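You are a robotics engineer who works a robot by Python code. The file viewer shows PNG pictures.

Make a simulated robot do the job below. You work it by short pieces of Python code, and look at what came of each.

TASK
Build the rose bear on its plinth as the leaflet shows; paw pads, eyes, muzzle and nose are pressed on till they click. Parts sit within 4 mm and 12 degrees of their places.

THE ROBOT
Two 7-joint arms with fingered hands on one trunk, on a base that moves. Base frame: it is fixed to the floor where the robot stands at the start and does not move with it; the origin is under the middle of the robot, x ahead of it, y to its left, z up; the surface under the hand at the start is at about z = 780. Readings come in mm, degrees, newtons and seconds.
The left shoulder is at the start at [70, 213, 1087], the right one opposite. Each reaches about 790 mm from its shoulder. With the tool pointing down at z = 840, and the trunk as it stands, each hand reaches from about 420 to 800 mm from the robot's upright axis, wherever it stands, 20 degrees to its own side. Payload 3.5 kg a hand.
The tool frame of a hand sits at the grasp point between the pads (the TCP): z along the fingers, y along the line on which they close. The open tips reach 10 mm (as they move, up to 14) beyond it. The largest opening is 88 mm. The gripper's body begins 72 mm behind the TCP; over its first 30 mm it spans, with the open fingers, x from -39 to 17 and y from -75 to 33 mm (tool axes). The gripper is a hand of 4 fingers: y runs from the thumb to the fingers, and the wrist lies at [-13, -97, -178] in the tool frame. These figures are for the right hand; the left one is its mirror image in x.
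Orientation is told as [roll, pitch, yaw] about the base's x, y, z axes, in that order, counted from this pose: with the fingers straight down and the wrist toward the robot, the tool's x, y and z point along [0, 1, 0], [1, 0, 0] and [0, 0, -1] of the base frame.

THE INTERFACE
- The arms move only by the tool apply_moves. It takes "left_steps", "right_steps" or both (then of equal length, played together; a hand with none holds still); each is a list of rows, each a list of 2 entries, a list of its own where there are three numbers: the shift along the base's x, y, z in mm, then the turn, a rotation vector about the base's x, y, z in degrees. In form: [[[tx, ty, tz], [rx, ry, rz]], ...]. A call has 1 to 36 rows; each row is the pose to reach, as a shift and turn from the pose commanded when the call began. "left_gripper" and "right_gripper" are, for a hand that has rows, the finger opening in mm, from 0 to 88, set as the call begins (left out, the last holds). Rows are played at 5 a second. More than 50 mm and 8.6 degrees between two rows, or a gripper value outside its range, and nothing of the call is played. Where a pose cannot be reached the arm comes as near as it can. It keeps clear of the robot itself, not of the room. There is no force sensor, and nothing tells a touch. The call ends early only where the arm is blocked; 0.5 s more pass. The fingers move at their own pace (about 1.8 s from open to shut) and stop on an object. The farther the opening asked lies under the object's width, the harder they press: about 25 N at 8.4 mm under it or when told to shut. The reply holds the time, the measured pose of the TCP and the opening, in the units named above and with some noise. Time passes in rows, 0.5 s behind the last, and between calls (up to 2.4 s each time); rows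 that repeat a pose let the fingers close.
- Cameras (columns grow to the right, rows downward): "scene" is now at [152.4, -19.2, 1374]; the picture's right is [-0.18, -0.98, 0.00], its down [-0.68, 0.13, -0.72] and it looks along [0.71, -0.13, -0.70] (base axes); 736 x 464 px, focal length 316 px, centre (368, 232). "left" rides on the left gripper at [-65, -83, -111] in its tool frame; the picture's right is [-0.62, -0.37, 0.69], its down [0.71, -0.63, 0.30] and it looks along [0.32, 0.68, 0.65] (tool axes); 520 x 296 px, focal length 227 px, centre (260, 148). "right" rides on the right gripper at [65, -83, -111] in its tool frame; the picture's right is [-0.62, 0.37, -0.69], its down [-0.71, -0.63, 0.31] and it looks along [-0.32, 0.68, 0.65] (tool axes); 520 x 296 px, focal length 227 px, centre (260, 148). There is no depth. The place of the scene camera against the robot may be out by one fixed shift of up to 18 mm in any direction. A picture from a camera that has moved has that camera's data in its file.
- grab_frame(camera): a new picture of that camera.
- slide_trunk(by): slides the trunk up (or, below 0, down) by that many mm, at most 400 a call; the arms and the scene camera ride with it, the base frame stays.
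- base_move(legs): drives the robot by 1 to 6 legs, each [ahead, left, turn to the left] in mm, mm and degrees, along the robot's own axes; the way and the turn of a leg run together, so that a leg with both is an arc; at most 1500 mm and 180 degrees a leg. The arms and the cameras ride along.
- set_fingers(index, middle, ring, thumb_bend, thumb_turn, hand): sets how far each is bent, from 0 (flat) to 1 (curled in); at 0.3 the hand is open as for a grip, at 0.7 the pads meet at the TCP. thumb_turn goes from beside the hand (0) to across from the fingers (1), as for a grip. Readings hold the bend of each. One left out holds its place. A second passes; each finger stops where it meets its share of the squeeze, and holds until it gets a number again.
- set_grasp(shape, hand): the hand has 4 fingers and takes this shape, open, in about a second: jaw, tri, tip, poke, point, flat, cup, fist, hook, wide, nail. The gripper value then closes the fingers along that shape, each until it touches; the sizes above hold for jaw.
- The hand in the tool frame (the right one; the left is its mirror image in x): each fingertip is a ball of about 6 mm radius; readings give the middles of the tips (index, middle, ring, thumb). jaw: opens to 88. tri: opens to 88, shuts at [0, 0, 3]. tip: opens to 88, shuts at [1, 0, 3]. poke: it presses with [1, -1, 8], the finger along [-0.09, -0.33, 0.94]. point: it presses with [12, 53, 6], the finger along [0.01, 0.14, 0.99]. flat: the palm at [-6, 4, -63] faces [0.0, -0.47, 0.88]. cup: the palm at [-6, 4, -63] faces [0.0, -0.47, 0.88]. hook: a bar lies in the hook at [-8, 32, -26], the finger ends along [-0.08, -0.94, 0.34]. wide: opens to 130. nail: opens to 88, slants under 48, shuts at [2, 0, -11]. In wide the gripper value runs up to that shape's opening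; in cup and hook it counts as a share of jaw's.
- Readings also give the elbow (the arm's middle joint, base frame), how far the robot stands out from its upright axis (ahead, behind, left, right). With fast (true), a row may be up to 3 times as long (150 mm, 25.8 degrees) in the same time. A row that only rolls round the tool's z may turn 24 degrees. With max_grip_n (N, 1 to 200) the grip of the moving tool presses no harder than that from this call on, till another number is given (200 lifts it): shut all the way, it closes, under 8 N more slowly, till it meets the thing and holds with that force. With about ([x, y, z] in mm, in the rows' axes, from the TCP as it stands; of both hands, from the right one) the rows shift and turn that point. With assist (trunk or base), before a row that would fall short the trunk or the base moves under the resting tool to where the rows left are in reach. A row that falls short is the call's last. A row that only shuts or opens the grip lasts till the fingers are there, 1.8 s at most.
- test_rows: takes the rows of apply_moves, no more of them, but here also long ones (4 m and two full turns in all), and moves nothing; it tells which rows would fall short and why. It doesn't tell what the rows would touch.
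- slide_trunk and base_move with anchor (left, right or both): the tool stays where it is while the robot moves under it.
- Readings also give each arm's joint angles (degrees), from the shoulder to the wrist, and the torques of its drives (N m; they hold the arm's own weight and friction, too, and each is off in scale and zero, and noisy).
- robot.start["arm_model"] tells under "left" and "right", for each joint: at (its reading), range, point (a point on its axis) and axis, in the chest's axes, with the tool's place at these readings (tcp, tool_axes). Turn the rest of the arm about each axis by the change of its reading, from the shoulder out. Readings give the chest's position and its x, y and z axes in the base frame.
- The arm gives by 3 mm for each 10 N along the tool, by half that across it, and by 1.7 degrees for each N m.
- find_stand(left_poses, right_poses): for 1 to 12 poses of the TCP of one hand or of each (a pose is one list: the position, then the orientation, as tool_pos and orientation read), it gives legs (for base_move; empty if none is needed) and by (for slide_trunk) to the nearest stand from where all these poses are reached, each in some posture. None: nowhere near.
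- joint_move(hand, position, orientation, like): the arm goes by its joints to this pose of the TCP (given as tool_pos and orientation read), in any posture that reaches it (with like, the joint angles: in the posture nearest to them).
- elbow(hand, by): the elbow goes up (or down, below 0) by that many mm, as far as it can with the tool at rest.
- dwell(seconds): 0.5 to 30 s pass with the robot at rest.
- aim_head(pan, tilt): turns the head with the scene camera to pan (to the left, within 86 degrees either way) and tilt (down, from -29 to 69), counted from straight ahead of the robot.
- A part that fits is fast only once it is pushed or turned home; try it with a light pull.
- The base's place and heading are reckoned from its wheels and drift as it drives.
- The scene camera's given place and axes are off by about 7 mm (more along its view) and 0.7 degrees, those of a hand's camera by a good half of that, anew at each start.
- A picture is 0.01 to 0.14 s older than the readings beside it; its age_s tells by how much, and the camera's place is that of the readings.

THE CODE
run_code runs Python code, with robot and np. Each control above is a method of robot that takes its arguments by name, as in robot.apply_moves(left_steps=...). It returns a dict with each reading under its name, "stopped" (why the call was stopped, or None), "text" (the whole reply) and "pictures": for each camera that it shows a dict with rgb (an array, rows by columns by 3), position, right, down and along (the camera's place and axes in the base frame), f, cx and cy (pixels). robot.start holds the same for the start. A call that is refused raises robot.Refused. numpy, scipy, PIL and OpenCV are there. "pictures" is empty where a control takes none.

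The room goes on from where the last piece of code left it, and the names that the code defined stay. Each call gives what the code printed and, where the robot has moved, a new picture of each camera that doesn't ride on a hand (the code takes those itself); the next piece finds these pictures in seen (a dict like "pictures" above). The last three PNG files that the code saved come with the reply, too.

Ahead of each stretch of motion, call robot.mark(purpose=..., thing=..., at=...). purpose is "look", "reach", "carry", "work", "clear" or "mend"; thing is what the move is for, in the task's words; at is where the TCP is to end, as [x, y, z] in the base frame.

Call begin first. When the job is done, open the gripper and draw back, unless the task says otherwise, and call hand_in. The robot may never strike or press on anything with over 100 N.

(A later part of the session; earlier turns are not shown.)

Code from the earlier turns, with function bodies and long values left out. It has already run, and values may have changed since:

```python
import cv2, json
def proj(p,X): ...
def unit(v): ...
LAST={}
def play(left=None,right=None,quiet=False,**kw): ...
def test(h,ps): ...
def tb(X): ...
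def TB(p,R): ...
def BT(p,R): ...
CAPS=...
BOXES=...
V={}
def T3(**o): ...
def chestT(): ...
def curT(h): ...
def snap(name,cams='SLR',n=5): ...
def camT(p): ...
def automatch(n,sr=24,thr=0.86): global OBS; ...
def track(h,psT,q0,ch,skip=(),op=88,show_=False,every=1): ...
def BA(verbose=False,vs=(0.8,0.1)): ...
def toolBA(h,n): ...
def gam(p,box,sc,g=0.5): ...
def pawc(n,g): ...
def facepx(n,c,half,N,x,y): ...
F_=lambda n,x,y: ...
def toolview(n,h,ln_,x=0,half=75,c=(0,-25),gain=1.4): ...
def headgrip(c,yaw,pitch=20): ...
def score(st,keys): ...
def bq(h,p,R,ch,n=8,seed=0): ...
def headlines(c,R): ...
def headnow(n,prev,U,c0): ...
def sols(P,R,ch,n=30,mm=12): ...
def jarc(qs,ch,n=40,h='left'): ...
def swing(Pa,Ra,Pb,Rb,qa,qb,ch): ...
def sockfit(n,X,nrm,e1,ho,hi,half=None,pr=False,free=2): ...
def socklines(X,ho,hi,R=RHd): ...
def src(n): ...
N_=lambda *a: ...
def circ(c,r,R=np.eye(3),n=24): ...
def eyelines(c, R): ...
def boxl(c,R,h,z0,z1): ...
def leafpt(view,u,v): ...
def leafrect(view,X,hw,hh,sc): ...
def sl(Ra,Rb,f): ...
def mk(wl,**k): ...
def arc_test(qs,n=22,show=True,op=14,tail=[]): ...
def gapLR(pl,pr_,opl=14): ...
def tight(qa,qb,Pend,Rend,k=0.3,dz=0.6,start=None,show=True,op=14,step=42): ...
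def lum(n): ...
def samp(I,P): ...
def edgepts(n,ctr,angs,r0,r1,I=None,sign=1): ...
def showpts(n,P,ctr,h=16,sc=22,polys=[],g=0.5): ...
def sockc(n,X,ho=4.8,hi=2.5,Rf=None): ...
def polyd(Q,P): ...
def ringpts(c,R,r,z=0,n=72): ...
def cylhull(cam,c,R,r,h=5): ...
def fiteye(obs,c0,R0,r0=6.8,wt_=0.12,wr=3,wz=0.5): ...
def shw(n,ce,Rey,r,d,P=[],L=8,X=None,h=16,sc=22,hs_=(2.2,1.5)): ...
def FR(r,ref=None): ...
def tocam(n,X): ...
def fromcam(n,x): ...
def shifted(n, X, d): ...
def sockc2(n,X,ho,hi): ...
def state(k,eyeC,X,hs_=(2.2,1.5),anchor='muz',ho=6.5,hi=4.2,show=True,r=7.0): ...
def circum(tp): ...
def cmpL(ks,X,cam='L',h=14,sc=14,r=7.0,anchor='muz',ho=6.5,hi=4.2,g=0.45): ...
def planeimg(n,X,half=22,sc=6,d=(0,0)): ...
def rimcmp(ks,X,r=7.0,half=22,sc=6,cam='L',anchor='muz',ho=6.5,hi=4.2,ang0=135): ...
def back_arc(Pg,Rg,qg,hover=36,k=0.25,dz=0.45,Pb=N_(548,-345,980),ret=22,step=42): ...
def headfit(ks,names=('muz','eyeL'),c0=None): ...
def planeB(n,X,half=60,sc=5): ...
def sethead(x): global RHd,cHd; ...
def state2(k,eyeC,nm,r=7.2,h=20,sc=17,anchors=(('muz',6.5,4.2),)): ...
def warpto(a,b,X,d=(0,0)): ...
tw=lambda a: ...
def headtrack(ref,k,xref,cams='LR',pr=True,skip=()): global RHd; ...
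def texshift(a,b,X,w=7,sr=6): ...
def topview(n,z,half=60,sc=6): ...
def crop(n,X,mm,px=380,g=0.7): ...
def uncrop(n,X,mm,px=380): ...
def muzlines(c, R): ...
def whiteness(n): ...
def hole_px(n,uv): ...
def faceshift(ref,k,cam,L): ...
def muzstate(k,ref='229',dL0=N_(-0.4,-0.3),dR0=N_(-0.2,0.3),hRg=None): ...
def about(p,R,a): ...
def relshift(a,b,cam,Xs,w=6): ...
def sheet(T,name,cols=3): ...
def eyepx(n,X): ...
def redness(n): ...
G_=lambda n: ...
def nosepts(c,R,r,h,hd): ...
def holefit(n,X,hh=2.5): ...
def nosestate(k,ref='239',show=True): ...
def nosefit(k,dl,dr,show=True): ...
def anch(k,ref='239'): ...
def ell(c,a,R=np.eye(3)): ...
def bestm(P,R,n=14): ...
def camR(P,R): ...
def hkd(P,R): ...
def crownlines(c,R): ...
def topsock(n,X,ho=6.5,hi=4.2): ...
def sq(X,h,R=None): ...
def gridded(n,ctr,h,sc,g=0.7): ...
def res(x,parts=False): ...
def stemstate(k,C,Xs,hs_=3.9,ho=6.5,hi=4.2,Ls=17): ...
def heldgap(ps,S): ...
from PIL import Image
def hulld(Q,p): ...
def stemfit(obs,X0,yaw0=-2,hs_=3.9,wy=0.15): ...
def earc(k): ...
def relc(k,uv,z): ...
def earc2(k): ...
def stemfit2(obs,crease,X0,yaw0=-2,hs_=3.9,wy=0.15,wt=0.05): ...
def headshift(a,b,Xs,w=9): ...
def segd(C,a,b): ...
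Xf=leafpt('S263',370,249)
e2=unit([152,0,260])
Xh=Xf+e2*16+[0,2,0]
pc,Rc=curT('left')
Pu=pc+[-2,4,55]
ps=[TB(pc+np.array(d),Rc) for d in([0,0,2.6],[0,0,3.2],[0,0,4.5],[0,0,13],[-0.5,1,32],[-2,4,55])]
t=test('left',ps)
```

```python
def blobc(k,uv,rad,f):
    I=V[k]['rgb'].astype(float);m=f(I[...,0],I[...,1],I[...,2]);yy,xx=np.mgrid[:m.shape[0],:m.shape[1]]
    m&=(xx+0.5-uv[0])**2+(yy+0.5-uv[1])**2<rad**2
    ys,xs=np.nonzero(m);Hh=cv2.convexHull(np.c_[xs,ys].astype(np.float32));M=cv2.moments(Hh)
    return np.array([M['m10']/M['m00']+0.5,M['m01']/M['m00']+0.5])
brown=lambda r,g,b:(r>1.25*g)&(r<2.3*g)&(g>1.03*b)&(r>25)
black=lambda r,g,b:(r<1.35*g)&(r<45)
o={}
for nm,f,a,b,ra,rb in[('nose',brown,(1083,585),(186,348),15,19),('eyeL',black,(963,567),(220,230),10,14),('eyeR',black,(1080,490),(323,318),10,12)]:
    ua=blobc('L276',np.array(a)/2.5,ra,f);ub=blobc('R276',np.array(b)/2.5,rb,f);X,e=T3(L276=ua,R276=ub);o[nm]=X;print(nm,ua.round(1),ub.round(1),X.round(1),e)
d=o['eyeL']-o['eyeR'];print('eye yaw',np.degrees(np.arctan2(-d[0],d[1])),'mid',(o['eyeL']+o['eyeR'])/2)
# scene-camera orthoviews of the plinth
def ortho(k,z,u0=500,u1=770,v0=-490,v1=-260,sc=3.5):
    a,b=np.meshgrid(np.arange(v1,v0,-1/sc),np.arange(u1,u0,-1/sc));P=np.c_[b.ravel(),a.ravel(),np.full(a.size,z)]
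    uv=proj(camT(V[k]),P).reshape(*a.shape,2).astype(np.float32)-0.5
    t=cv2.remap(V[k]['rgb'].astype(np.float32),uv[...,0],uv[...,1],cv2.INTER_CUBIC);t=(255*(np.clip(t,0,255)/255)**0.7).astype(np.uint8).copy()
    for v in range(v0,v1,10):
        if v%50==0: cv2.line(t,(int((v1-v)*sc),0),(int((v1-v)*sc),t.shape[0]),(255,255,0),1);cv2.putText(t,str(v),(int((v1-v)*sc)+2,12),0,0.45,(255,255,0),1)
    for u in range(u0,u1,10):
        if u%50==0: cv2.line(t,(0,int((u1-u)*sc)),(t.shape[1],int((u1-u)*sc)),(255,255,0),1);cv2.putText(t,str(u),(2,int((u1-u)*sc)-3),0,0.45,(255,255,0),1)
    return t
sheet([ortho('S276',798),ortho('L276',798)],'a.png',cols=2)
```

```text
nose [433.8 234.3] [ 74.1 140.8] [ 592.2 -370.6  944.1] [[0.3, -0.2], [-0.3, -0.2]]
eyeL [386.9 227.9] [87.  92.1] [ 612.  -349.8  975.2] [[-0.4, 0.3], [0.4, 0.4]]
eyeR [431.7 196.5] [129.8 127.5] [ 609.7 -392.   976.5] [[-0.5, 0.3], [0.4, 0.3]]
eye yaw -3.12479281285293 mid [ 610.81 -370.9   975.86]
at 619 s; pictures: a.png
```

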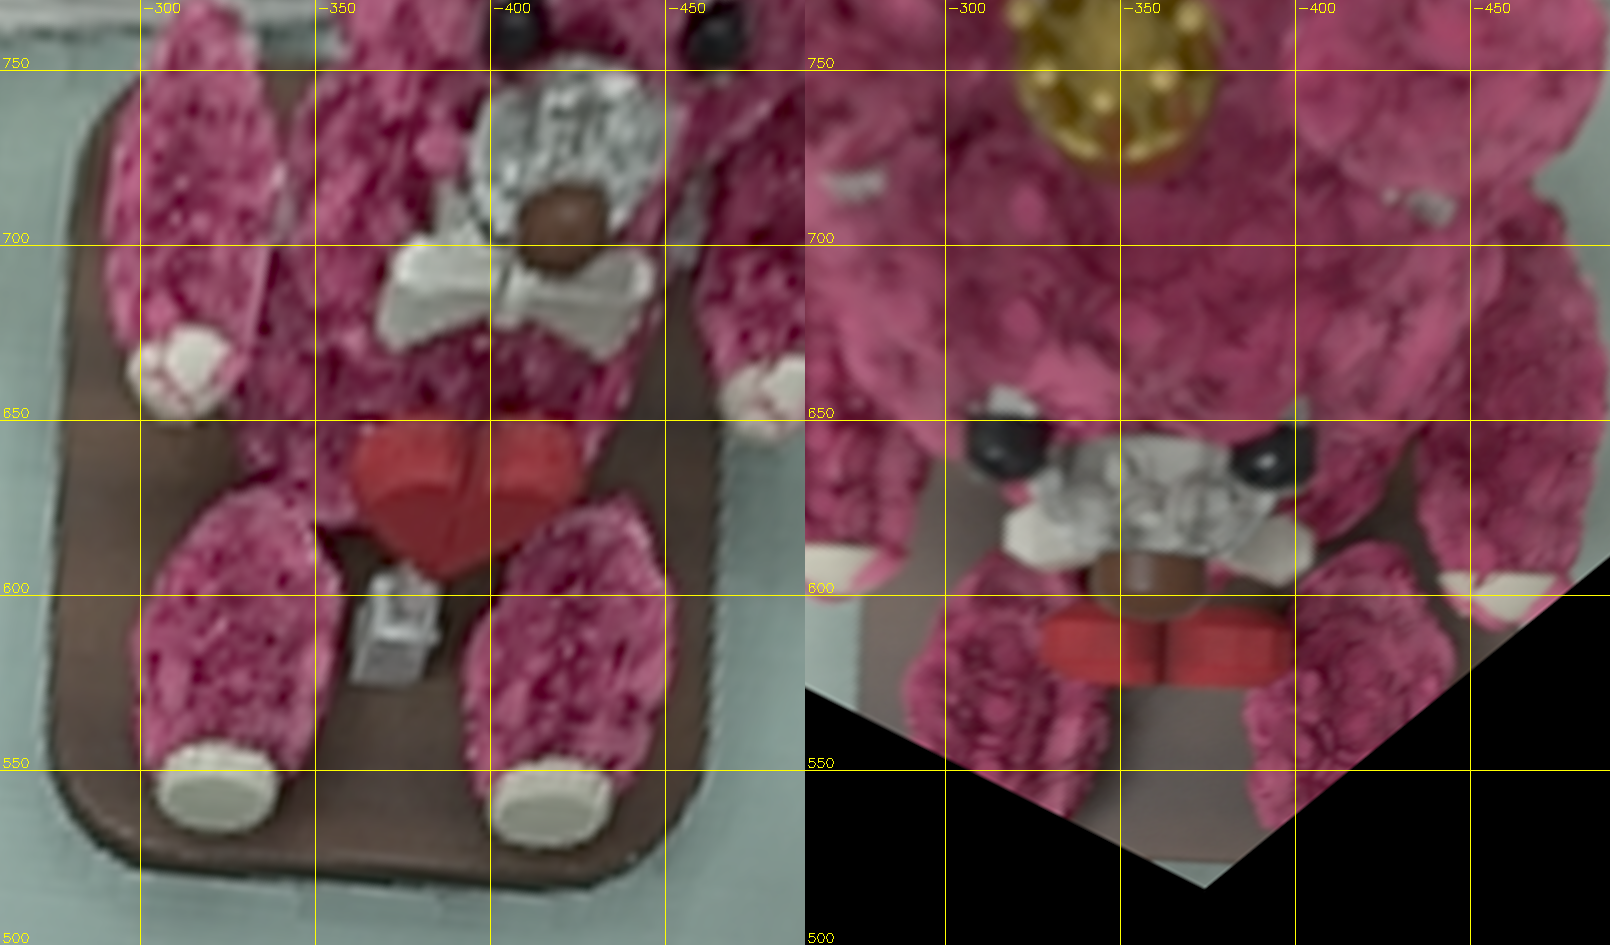

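```python
def best(X,kmin=0,n=12):
    out=[]
    for k,v in V.items():
        try: cam=camT(v);num=int(''.join(c for c in k if c.isdigit()))
        except Exception: continue
        if num<kmin: continue
        z=(X-cam['position'])@cam['along']
        if z<40: continue
        u=proj(cam,X);H_,W_=v['rgb'].shape[:2]
        if not(12<u[0]<W_-12 and 12<u[1]<H_-12): continue
        a=proj(cam,X+[1,0,0])-u
        out.append((round(np.linalg.norm(a),2),k))
    return sorted(out,reverse=True)[:n]
print(best(np.array([528,-321,817.]),100,40));print(best(np.array([524,-413,817.]),100,40))
print(list(V)[:400])
```

```text
[(np.float64(1.64), 'L153'), (np.float64(1.54), 'L152'), (np.float64(1.5), 'L168'), (np.float64(1.48), 'L151'), (np.float64(1.43), 'L150'), (np.float64(1.39), 'L167'), (np.float64(1.32), 'L166'), (np.float64(1.25), 'L164'), (np.float64(1.2), 'L165'), (np.float64(1.12), 'L177'), (np.float64(1.03), 'L117'), (np.float64(1.02), 'L120'), (np.float64(1.01), 'L128'), (np.float64(1.0), 'L118'), (np.float64(1.0), 'L112'), (np.float64(1.0), 'L108'), (np.float64(0.99), 'L125'), (np.float64(0.99), 'L124'), (np.float64(0.99), 'L119'), (np.float64(0.99), 'L114'), (np.float64(0.99), 'L113'), (np.float64(0.99), 'L107'), (np.float64(0.98), 'L116'), (np.float64(0.97), 'L126'), (np.float64(0.97), 'L111'), (np.float64(0.96), 'L115'), (np.float64(0.96), 'L109'), (np.float64(0.94), 'L122'), (np.float64(0.94), 'L110'), (np.float64(0.92), 'L123'), (np.float64(0.9), 'L121'), (np.float64(0.79), 'L127'), (np.float64(0.78), 'L102'), (np.float64(0.77), 'L106'), (np.float64(0.76), 'L103'), (np.float64(0.75), 'L105'), (np.float64(0.75), 'L104'), (np.float64(0.75), 'L101'), (np.float64(0.63), 'L100'), (np.float64(0.62), 'R201')]
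[(np.float64(1.84), 'L175'), (np.float64(1.78), 'L174'), (np.float64(1.67), 'L173'), (np.float64(1.45), 'L172'), (np.float64(1.42), 'L176'), (np.float64(1.27), 'L160'), (np.float64(1.16), 'L159'), (np.float64(1.16), 'L153'), (np.float64(1.12), 'R189'), (np.float64(1.11), 'L158'), (np.float64(1.11), 'L152'), (np.float64(1.08), 'L151'), (np.float64(1.07), 'R246'), (np.float64(1.07), 'R243'), (np.float64(1.07), 'R236'), (np.float64(1.07), 'R233'), (np.float64(1.07), 'R203'), (np.float64(1.07), 'R199'), (np.float64(1.07), 'R198'), (np.float64(1.07), 'R197'), (np.float64(1.06), 'R241'), (np.float64(1.06), 'R240'), (np.float64(1.06), 'R235'), (np.float64(1.06), 'R234'), (np.float64(1.06), 'R231'), (np.float64(1.06), 'R230'), (np.float64(1.06), 'R224'), (np.float64(1.06), 'R223'), (np.float64(1.06), 'R220'), (np.float64(1.06), 'R212'), (np.float64(1.06), 'R201'), (np.float64(1.06), 'R196'), (np.float64(1.06), 'R194'), (np.float64(1.05), 'R245'), (np.float64(1.05), 'R244'), (np.float64(1.05), 'R242'), (np.float64(1.05), 'R239'), (np.float64(1.05), 'R229'), (np.float64(1.05), 'R226'), (np.float64(1.05), 'R225')]
['S0', 'S2', 'S3', 'L0', 'R0', 'F0', 'F1', 'F2', 'R1', 'S4', 'S5', 'L2', 'R2', 'S6', 'L6', 'R6', 'S7', 'L7', 'R7', '_tmp', 'L8', 'S8', 'L9', 'S9', 'L10', 'S10', 'S11', 'L11', 'R11', 'S12', 'L12', 'R12', 'S13', 'L13', 'R13', '_t', 'L14', 'R14', 'L15', 'R15', 'L16', 'R16', 'S17', 'L17', 'R17', 'L18', 'L19', 'L20', 'R20', 'L21', 'R21', 'L22', 'L23', 'L24', 'L25', 'S25', 'L26', 'L27', 'L28', 'R28', 'L29', 'S29', 'L30', 'S30', 'L31', 'L32', 'L33', 'R33', 'L34', 'R34', 'S35', 'L35', 'R35', 'S36', 'L36', 'R36', 'L37', 'S38', 'L38', 'R38', 'L39', 'L40', 'L41', 'S41', 'S42', 'L42', 'R42', 'S43', 'L43', 'R43', 'L44', 'R44', 'L45', 'R45', 'L46', 'R46', 'L47', 'R47', 'S47', 'S48', 'L48',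 'R48', 'L49', 'R49', 'L50', 'R50', 'L51', 'R51', 'L52', 'R52', 'L53', 'R53', 'S53', 'L54', 'L55', 'L56', 'R56', 'L57', 'R57', 'L58', 'R58', 'L59', 'R59', 'S59', 'L60', 'L61', 'R61', 'L62', 'R62', 'L63', 'R63', 'L64', 'R64', 'L65', 'L66', 'L67', 'R67', 'L68', 'R68', 'L69', 'R69', 'L70', 'R70', 'L71', 'R71', 'L72', 'L73', 'L74', 'L75', 'R75', 'L76', 'R76', 'L77', 'R77', 'L78', 'R78', 'L79', 'S80', 'L80', 'R80', 'L81', 'L82', 'L83', 'L84', 'L85', 'L86', 'S87', 'L87', 'S88', 'L88', 'R88', 'S89', 'L89', 'L90', 'L91', 'L92', 'S93', 'L93', 'L94', 'L95', 'L96', 'L97', 'S98', 'L98', 'R98', 'S99', 'L99', 'R99', 'L100', 'S101', 'L101', 'L102', 'L103', 'L104', 'L105', 'R105', 'L106', 'R106', 'S106', 'L107', 'L108', 'R108', 'L109', 'R109', 'L110', 'R110', 'L111', 'L112', 'R112', 'L113', 'R113', 'L114', 'R114', 'L115', 'R115', 'L116', 'L117', 'L118', 'R118', 'L119', 'R119', 'S119', 'L120', 'L121', 'L122', 'S123', 'L123', 'L124', 'R124', 'L125', 'R125', 'L126', 'R126', 'L127', 'S128', 'L128', 'R128', 'S129', 'S130', 'L130', 'R130', 'S131', 'L131', 'R131', 'S132', 'L132', 'R132', 'L133', 'L134', 'L135', 'S136', 'L136', 'R136', 'L137', 'R137', 'L138', 'R138', 'L139', 'R139', 'L140', 'R140', 'L141', 'R141', 'S142', 'L142', 'R142', 'L143', 'R143', 'L144', 'R144', 'L145', 'R145', 'S146', 'L146', 'L147', 'L148', 'L149', 'S150', 'L150', 'R150', 'S151', 'L151', 'L152', 'S153', 'L153', 'S154', 'L154', 'R154', 'L155', 'L156', 'L157', 'S158', 'L158', 'R158', 'L159', 'R159', 'S160', 'L160', 'R160', 'S161', 'L161', 'R161', 'S162', 'L162', 'L163', 'S164', 'L164', 'R164', 'S165', 'L165', 'R165', 'S166', 'L166', 'R166', 'S167', 'L167', 'R167', 'S168', 'L168', 'R168', 'S169', 'L169', 'R169', 'L170', 'L171', 'S172', 'L172', 'R172', 'L173', 'R173', 'L174', 'R174', 'S175', 'L175', 'R175', 'S176', 'L176',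 'R176', 'S177', 'L177', 'R177', 'S178', 'L178', 'S179', 'L179', 'S180', 'L180', 'S181', 'L181', 'S182', 'L182', 'R182', 'L183', 'R183', 'L184', 'R184', 'S185', 'L185', 'R185', 'S186', 'L186', 'R186', 'S187', 'L187', 'R187', 'S188', 'L188', 'R188', 'S189', 'L189', 'R189', 'L190', 'L191', 'S192', 'L192', 'S193', 'L193', 'S194', 'L194', 'R194', 'R195', 'R196', 'L197', 'R197', 'L198', 'R198', 'L199', 'R199', 'L200', 'L201', 'R201', 'L202', 'R202', 'L203', 'R203', 'L204', 'R204', 'L205', 'R205', 'L206']
at 619 s; pictures: none, as the robot has not moved
```

```python
def top(k,c,z,h=32,sc=7):
    a,b=np.meshgrid(np.arange(c[1]+h,c[1]-h,-1/sc),np.arange(c[0]+h,c[0]-h,-1/sc));P=np.c_[b.ravel(),a.ravel(),np.full(a.size,z)]
    uv=proj(camT(V[k]),P).reshape(*a.shape,2).astype(np.float32)-0.5
    t=cv2.remap(V[k]['rgb'].astype(np.float32),uv[...,0],uv[...,1],cv2.INTER_CUBIC);t=(255*(np.clip(t,0,255)/255)**0.7).astype(np.uint8).copy()
    cv2.putText(t,k+' '+str(camT(V[k])['position'].round().astype(int)),(3,15),0,0.5,(255,255,0),1);return t
T=[top(k,(540,-323),822) for k in('L153','L152','L168','L167')]+[top(k,(536,-415),822) for k in('L153','L152','L175','L174')]+[top(k,(540,-323),822) for k in('L117','L120','L126','L128')]
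sheet(T,'a.png',cols=4)
```

```text
at 619 s; pictures: a.png
```

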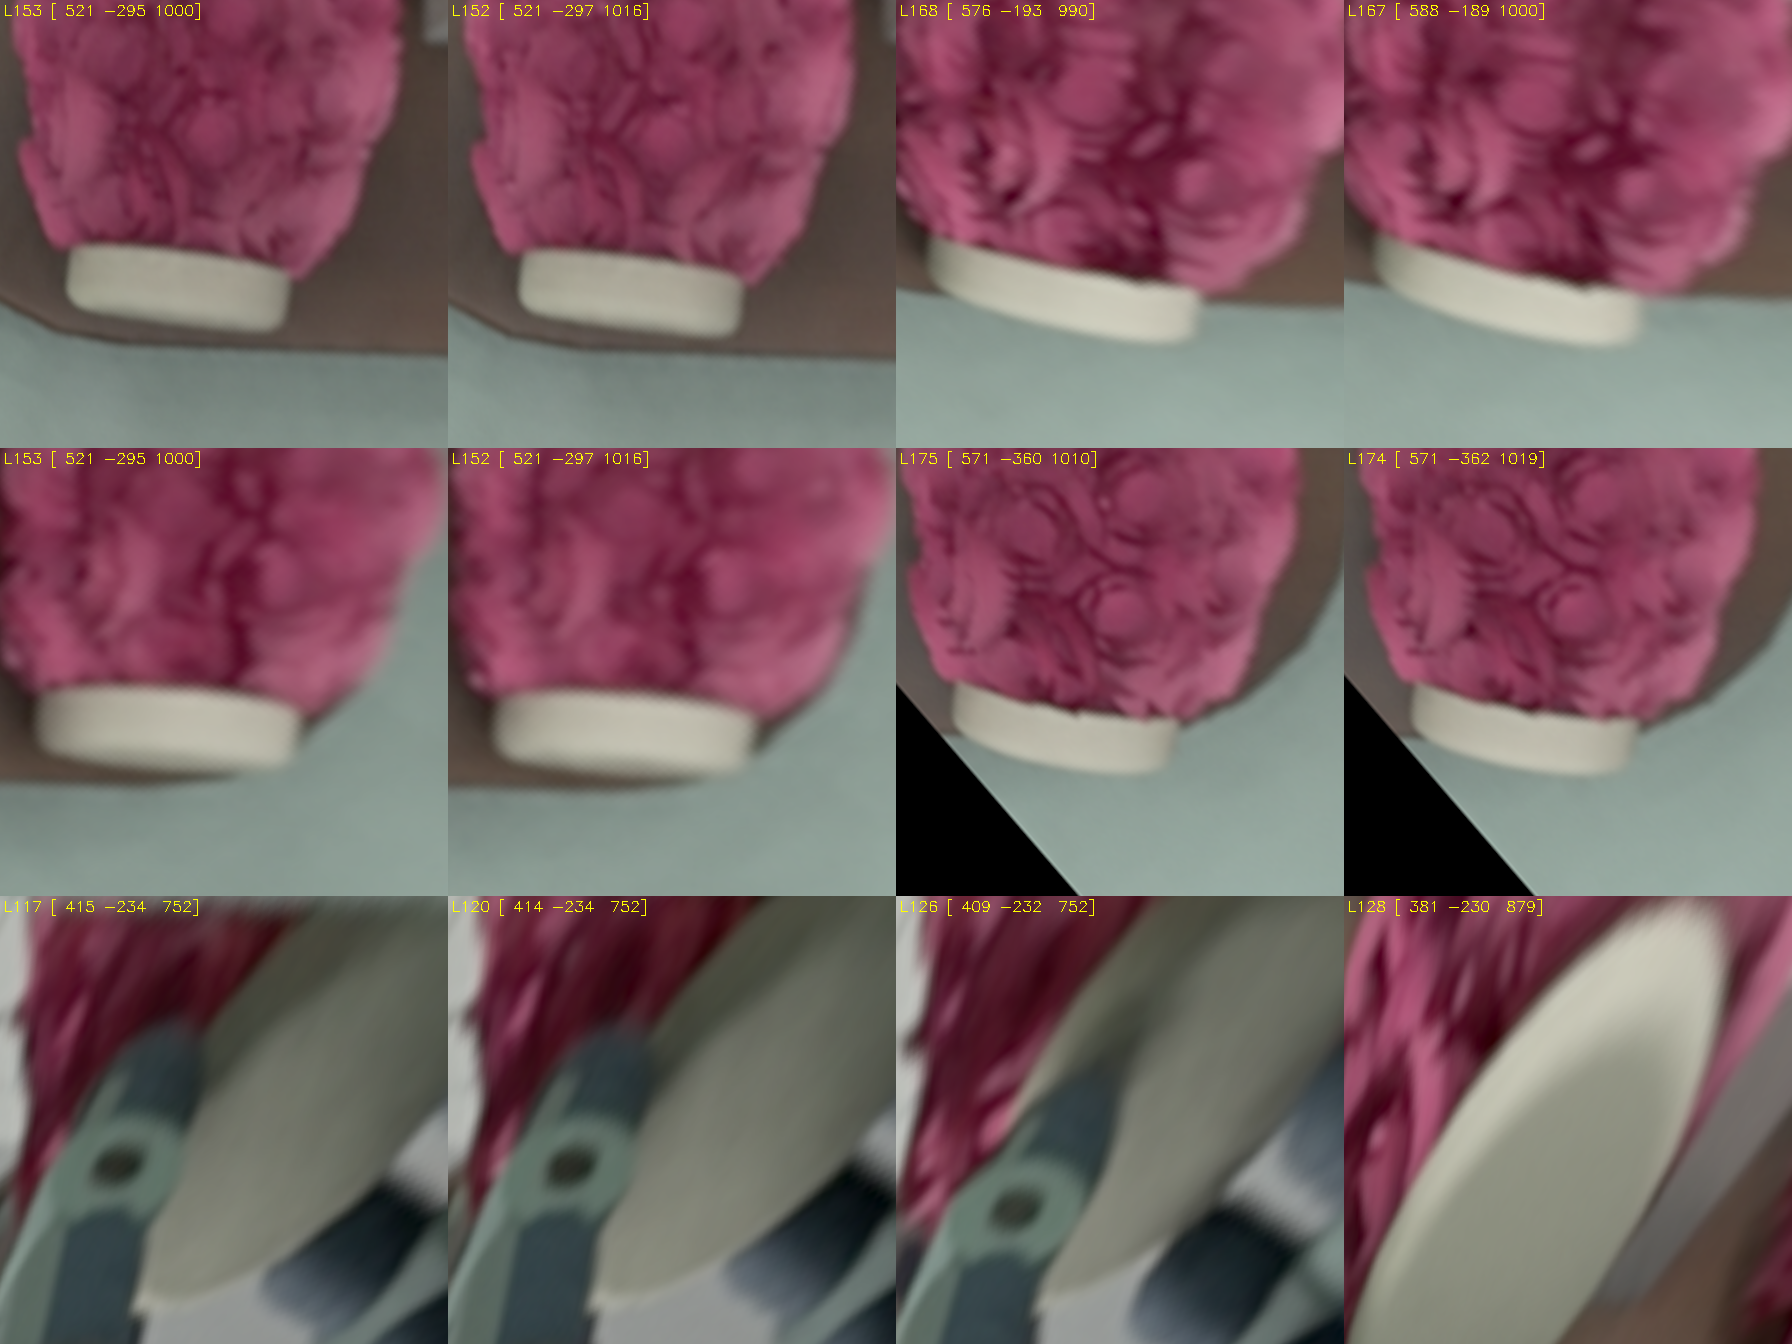

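```python
print([k for k in V['L117'].keys()])
for n in range(55,131):
    k='L%d'%n
    if k in V:
        try:
            p,R=toolBA('left',k);print(k,p.round(1),R[:,2].round(2),'R' if 'R%d'%n in V else '')
        except Exception as e: print(k,e)
```

```text
['position', 'right', 'down', 'along', 'f', 'cx', 'cy', 'age_s', 'rgb', 'cam', 'stand', 'name']
L55 [ 513.7 -417.9  817. ] [ 1.   -0.01 -0.  ] 
L56 [ 514.  -417.9  817.1] [ 1. -0. -0.] R
L57 [ 520.4 -419.7  815.9] [ 1.   -0.01 -0.01] R
L58 [ 522.6 -421.   814. ] [ 1.   -0.01 -0.01] R
L59 [ 516.6 -417.7  815.8] [ 1. -0. -0.] R
L60 [ 529.1 -422.1  815.5] [ 1.    0.04 -0.  ] 
L61 [ 528.5 -423.   816.3] [ 1.    0.04 -0.  ] R
L62 [ 521.2 -421.6  816.4] [ 1.    0.04 -0.  ] R
L63 [ 531.1 -423.2  815.8] [ 1.    0.04 -0.  ] R
L64 [ 524.3 -422.8  816. ] [ 1.    0.04 -0.  ] R
L65 [ 513.2 -422.5  817.4] [ 1.    0.04 -0.  ] 
L66 [ 530.4 -423.7  815.9] [ 1.    0.04 -0.  ] 
L67 [ 531.7 -425.4  816.4] [ 1.    0.03 -0.01] R
L68 [ 531.6 -424.   816.2] [ 1.    0.04 -0.  ] R
L69 [ 530.1 -423.1  817. ] [ 1.    0.04 -0.  ] R
L70 [ 529.9 -423.   816.7] [ 1.    0.04 -0.  ] R
L71 [ 527.3 -421.5  814.5] [ 1.    0.04 -0.  ] R
L72 [ 529.3 -424.4  815.2] [ 1.    0.04 -0.  ] 
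L73 [ 528.1 -422.5  816.1] [ 1.    0.04 -0.  ] 
L74 [ 528.5 -423.2  817. ] [ 1.    0.04 -0.  ] 
L75 [ 529.2 -425.3  815.9] [ 1.    0.04 -0.  ] R
L76 [ 529.4 -424.7  816.7] [ 1.    0.05 -0.  ] R
L77 [ 527.7 -424.9  816.2] [ 1.    0.05 -0.  ] R
L78 [ 525.8 -424.1  815. ] [ 1.    0.05 -0.  ] R
L79 [ 514.4 -424.4  815.7] [ 1.    0.04 -0.  ] 
L80 [545.7 439.5 831.4] [ 0.01 -0.   -1.  ] R
L81 [544.5 438.9 811.2] [ 0. -0. -1.] 
L82 [547.3 440.5 811.9] [ 0.01 -0.   -1.  ] 
L83 [546.7 442.1 853.4] [ 0. -0. -1.] 
L84 [545.1 439.3 808.2] [ 0.01 -0.   -1.  ] 
L85 [545.9 441.4 809.5] [ 0.01 -0.   -1.  ] 
L86 [546.1 439.3 852.3] [ 0.01 -0.   -1.  ] 
L87 [546.1 439.3 852.3] [ 0.01 -0.   -1.  ] 
L88 [547.3 440.7 850.7] [ 0.01 -0.   -1.  ] R
L89 [578.7 442.5 830.3] [-0.42 -0.   -0.91] 
L90 [565.3 442.6 802.6] [-0.42  0.   -0.91] 
L91 [562.7 441.7 801.3] [-0.42  0.   -0.91] 
L92 [561.  436.1 843.1] [-0.42 -0.   -0.91] 
L93 [547.8 439.8 834.6] [ 0.09  0.05 -0.99] 
L94 [548.5 438.5 808.9] [ 0.1   0.05 -0.99] 
L95 [550.  440.6 806.3] [-0. -0. -1.] 
L96 [549.3 439.4 806.5] [-0. -0. -1.] 
L97 [547.  439.8 847.6] [-0. -0. -1.] 
L98 [477.2 412.5 847.3] [-0. -0. -1.] R
L99 [ 478.  -338.9  818.5] [ 0.99  0.13 -0.01] R
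L100 [ 492.2 -335.8  813.2] [ 0.99  0.13 -0.01] 
L101 [ 512.8 -334.8  815.9] [ 0.99  0.12 -0.01] 
L102 [ 516.5 -336.2  815.8] [ 0.99  0.12 -0.01] 
L103 [ 513.3 -335.   814.4] [ 0.99  0.12 -0.01] 
L104 [ 513.  -335.8  815.3] [ 0.99  0.13 -0.01] 
L105 [ 513.2 -337.8  814.5] [ 0.99  0.12 -0.01] R
L106 [ 515.1 -335.   815.4] [ 0.99  0.13 -0.  ] R
L107 [ 521.5 -322.5  816.7] [ 1.   -0.04 -0.  ] 
L108 [ 522.4 -323.4  817.2] [ 1.   -0.04 -0.  ] R
L109 [ 518.2 -321.6  816.3] [ 1.   -0.04  0.  ] R
L110 [ 515.4 -322.4  816. ] [ 1.   -0.04 -0.  ] R
L111 [ 519.8 -322.7  816.4] [ 1.   -0.04 -0.  ] 
L112 [ 523.1 -324.6  815.7] [ 1.   -0.05 -0.  ] R
L113 [ 522.1 -322.7  815.9] [ 1.   -0.05 -0.  ] R
L114 [ 521.4 -322.5  816.3] [ 1.   -0.05 -0.  ] R
L115 [ 517.3 -321.7  814.7] [ 1.   -0.05 -0.  ] R
L116 [ 519.9 -322.5  816.2] [ 1.   -0.05 -0.  ] 
L117 [ 526.3 -322.6  814.8] [ 1.   -0.05 -0.  ] 
L118 [ 523.8 -321.6  814.9] [ 1.   -0.04 -0.  ] R
L119 [ 522.2 -321.4  815.2] [ 1.   -0.05 -0.  ] R
L120 [ 525.6 -322.6  814.7] [ 1.   -0.04 -0.  ] 
L121 [ 510.2 -320.9  816.9] [ 1.   -0.04 -0.  ] 
L122 [ 515.2 -322.3  815.6] [ 1.   -0.04 -0.01] 
L123 [ 511.9 -321.5  816.6] [ 1.   -0.04 -0.  ] 
L124 [ 521.8 -319.   815. ] [ 1.   -0.04 -0.  ] R
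L125 [ 521.9 -321.4  815.1] [ 1.   -0.05 -0.  ] R
L126 [ 520.1 -320.1  815. ] [ 1.   -0.04  0.  ] R
L127 [ 491.9 -318.7  816.4] [ 1.   -0.04  0.  ] 
L128 [ 493.  -318.4  942. ] [ 1.   -0.04 -0.  ] R
L130 [729.3 388.2 929.4] [ 0.  0. -1.] R
at 619 s; pictures: none, as the robot has not moved
```

```python
Xp=np.array([531,-322,817.])
T=[]
for k in('L120','L121','L122','L123','L124','L125','L126','L127'):
    T.append(showpts(k,[],np.round(proj(camT(V[k]),Xp)),38,6,g=0.6))
for k in('R119','R124','R126','R128'):
    print(k,camT(V[k])['position'].round(),proj(camT(V[k]),Xp))
    T.append(showpts(k,[],np.round(proj(camT(V[k]),Xp)),38,6,g=0.6))
sheet(T,'a.png',cols=4)
```

```text
R119 [ 527. -466.  917.] [185.64 -47.94]
R124 [ 529. -466.  916.] [186.84 -52.64]
R126 [ 528. -467.  916.] [187.07 -51.15]
R128 [ 489. -467. 1076.] [ 21.1  -17.01]
at 619 s; pictures: a.png
```

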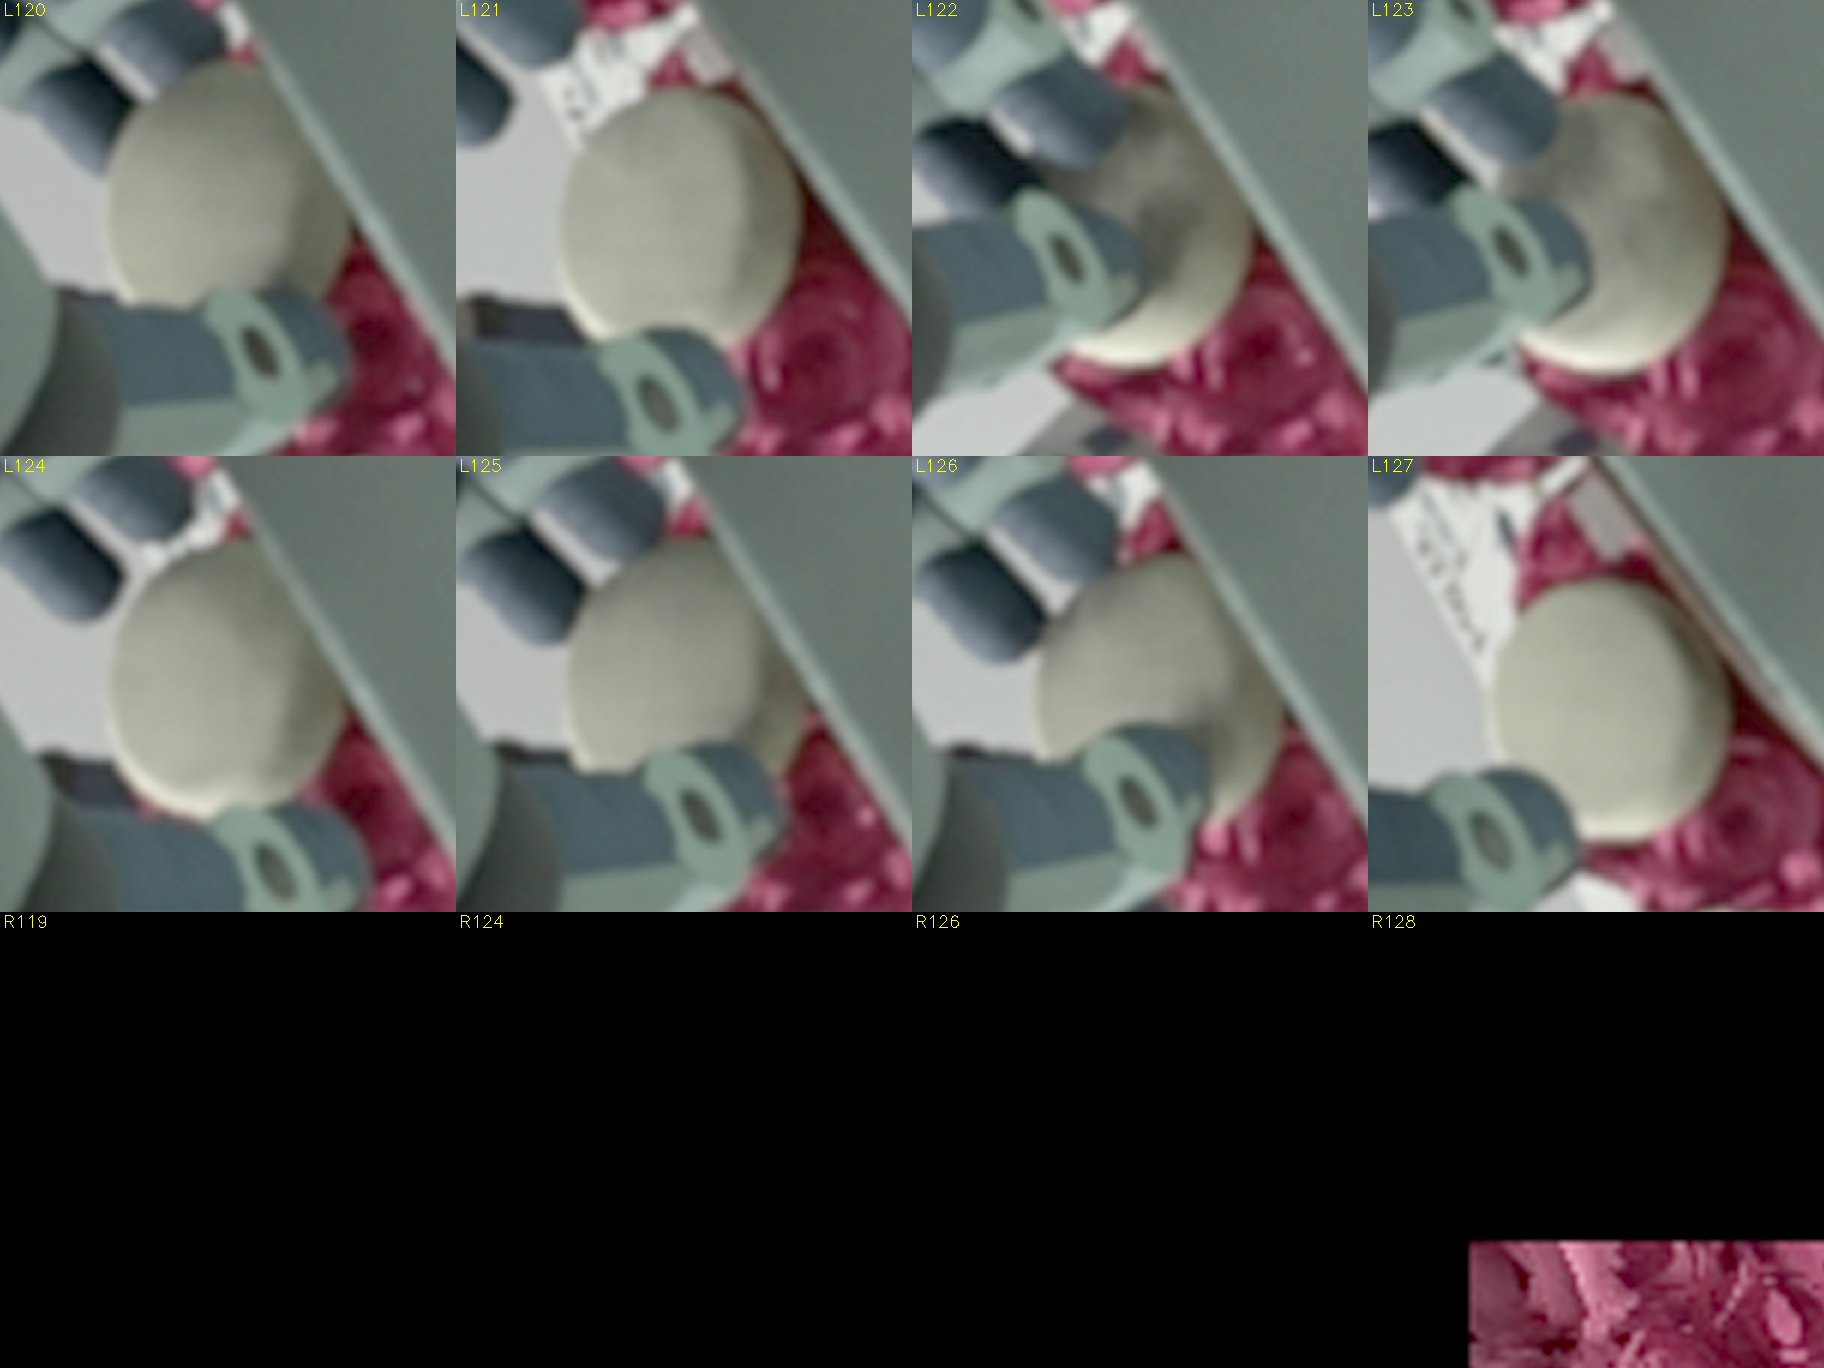

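```python
def front(k,c,u,h=34,sc=6):
    a,b=np.meshgrid(np.arange(c[0]+h,c[0]-h,-1/sc),np.arange(c[1]+h,c[1]-h,-1/sc));P=np.c_[np.full(a.size,u),a.ravel(),b.ravel()]
    uv=proj(camT(V[k]),P).reshape(*a.shape,2).astype(np.float32)-0.5
    t=cv2.remap(V[k]['rgb'].astype(np.float32),uv[...,0],uv[...,1],cv2.INTER_CUBIC);t=(255*(np.clip(t,0,255)/255)**0.6).astype(np.uint8).copy()
    cv2.putText(t,k+' %.1f'%toolBA('left',k)[0][0],(3,15),0,0.5,(255,255,0),1);return t
T=[front('L%d'%n,(-320,817),537,h=31,sc=6) for n in range(108,128)]
sheet(T,'a.png',cols=5)
T=[front('L%d'%n,(-420,817),540,h=31,sc=6) for n in range(60,80)]
sheet(T,'b.png',cols=5)
```

```text
at 619 s; pictures: a.png, b.png
```

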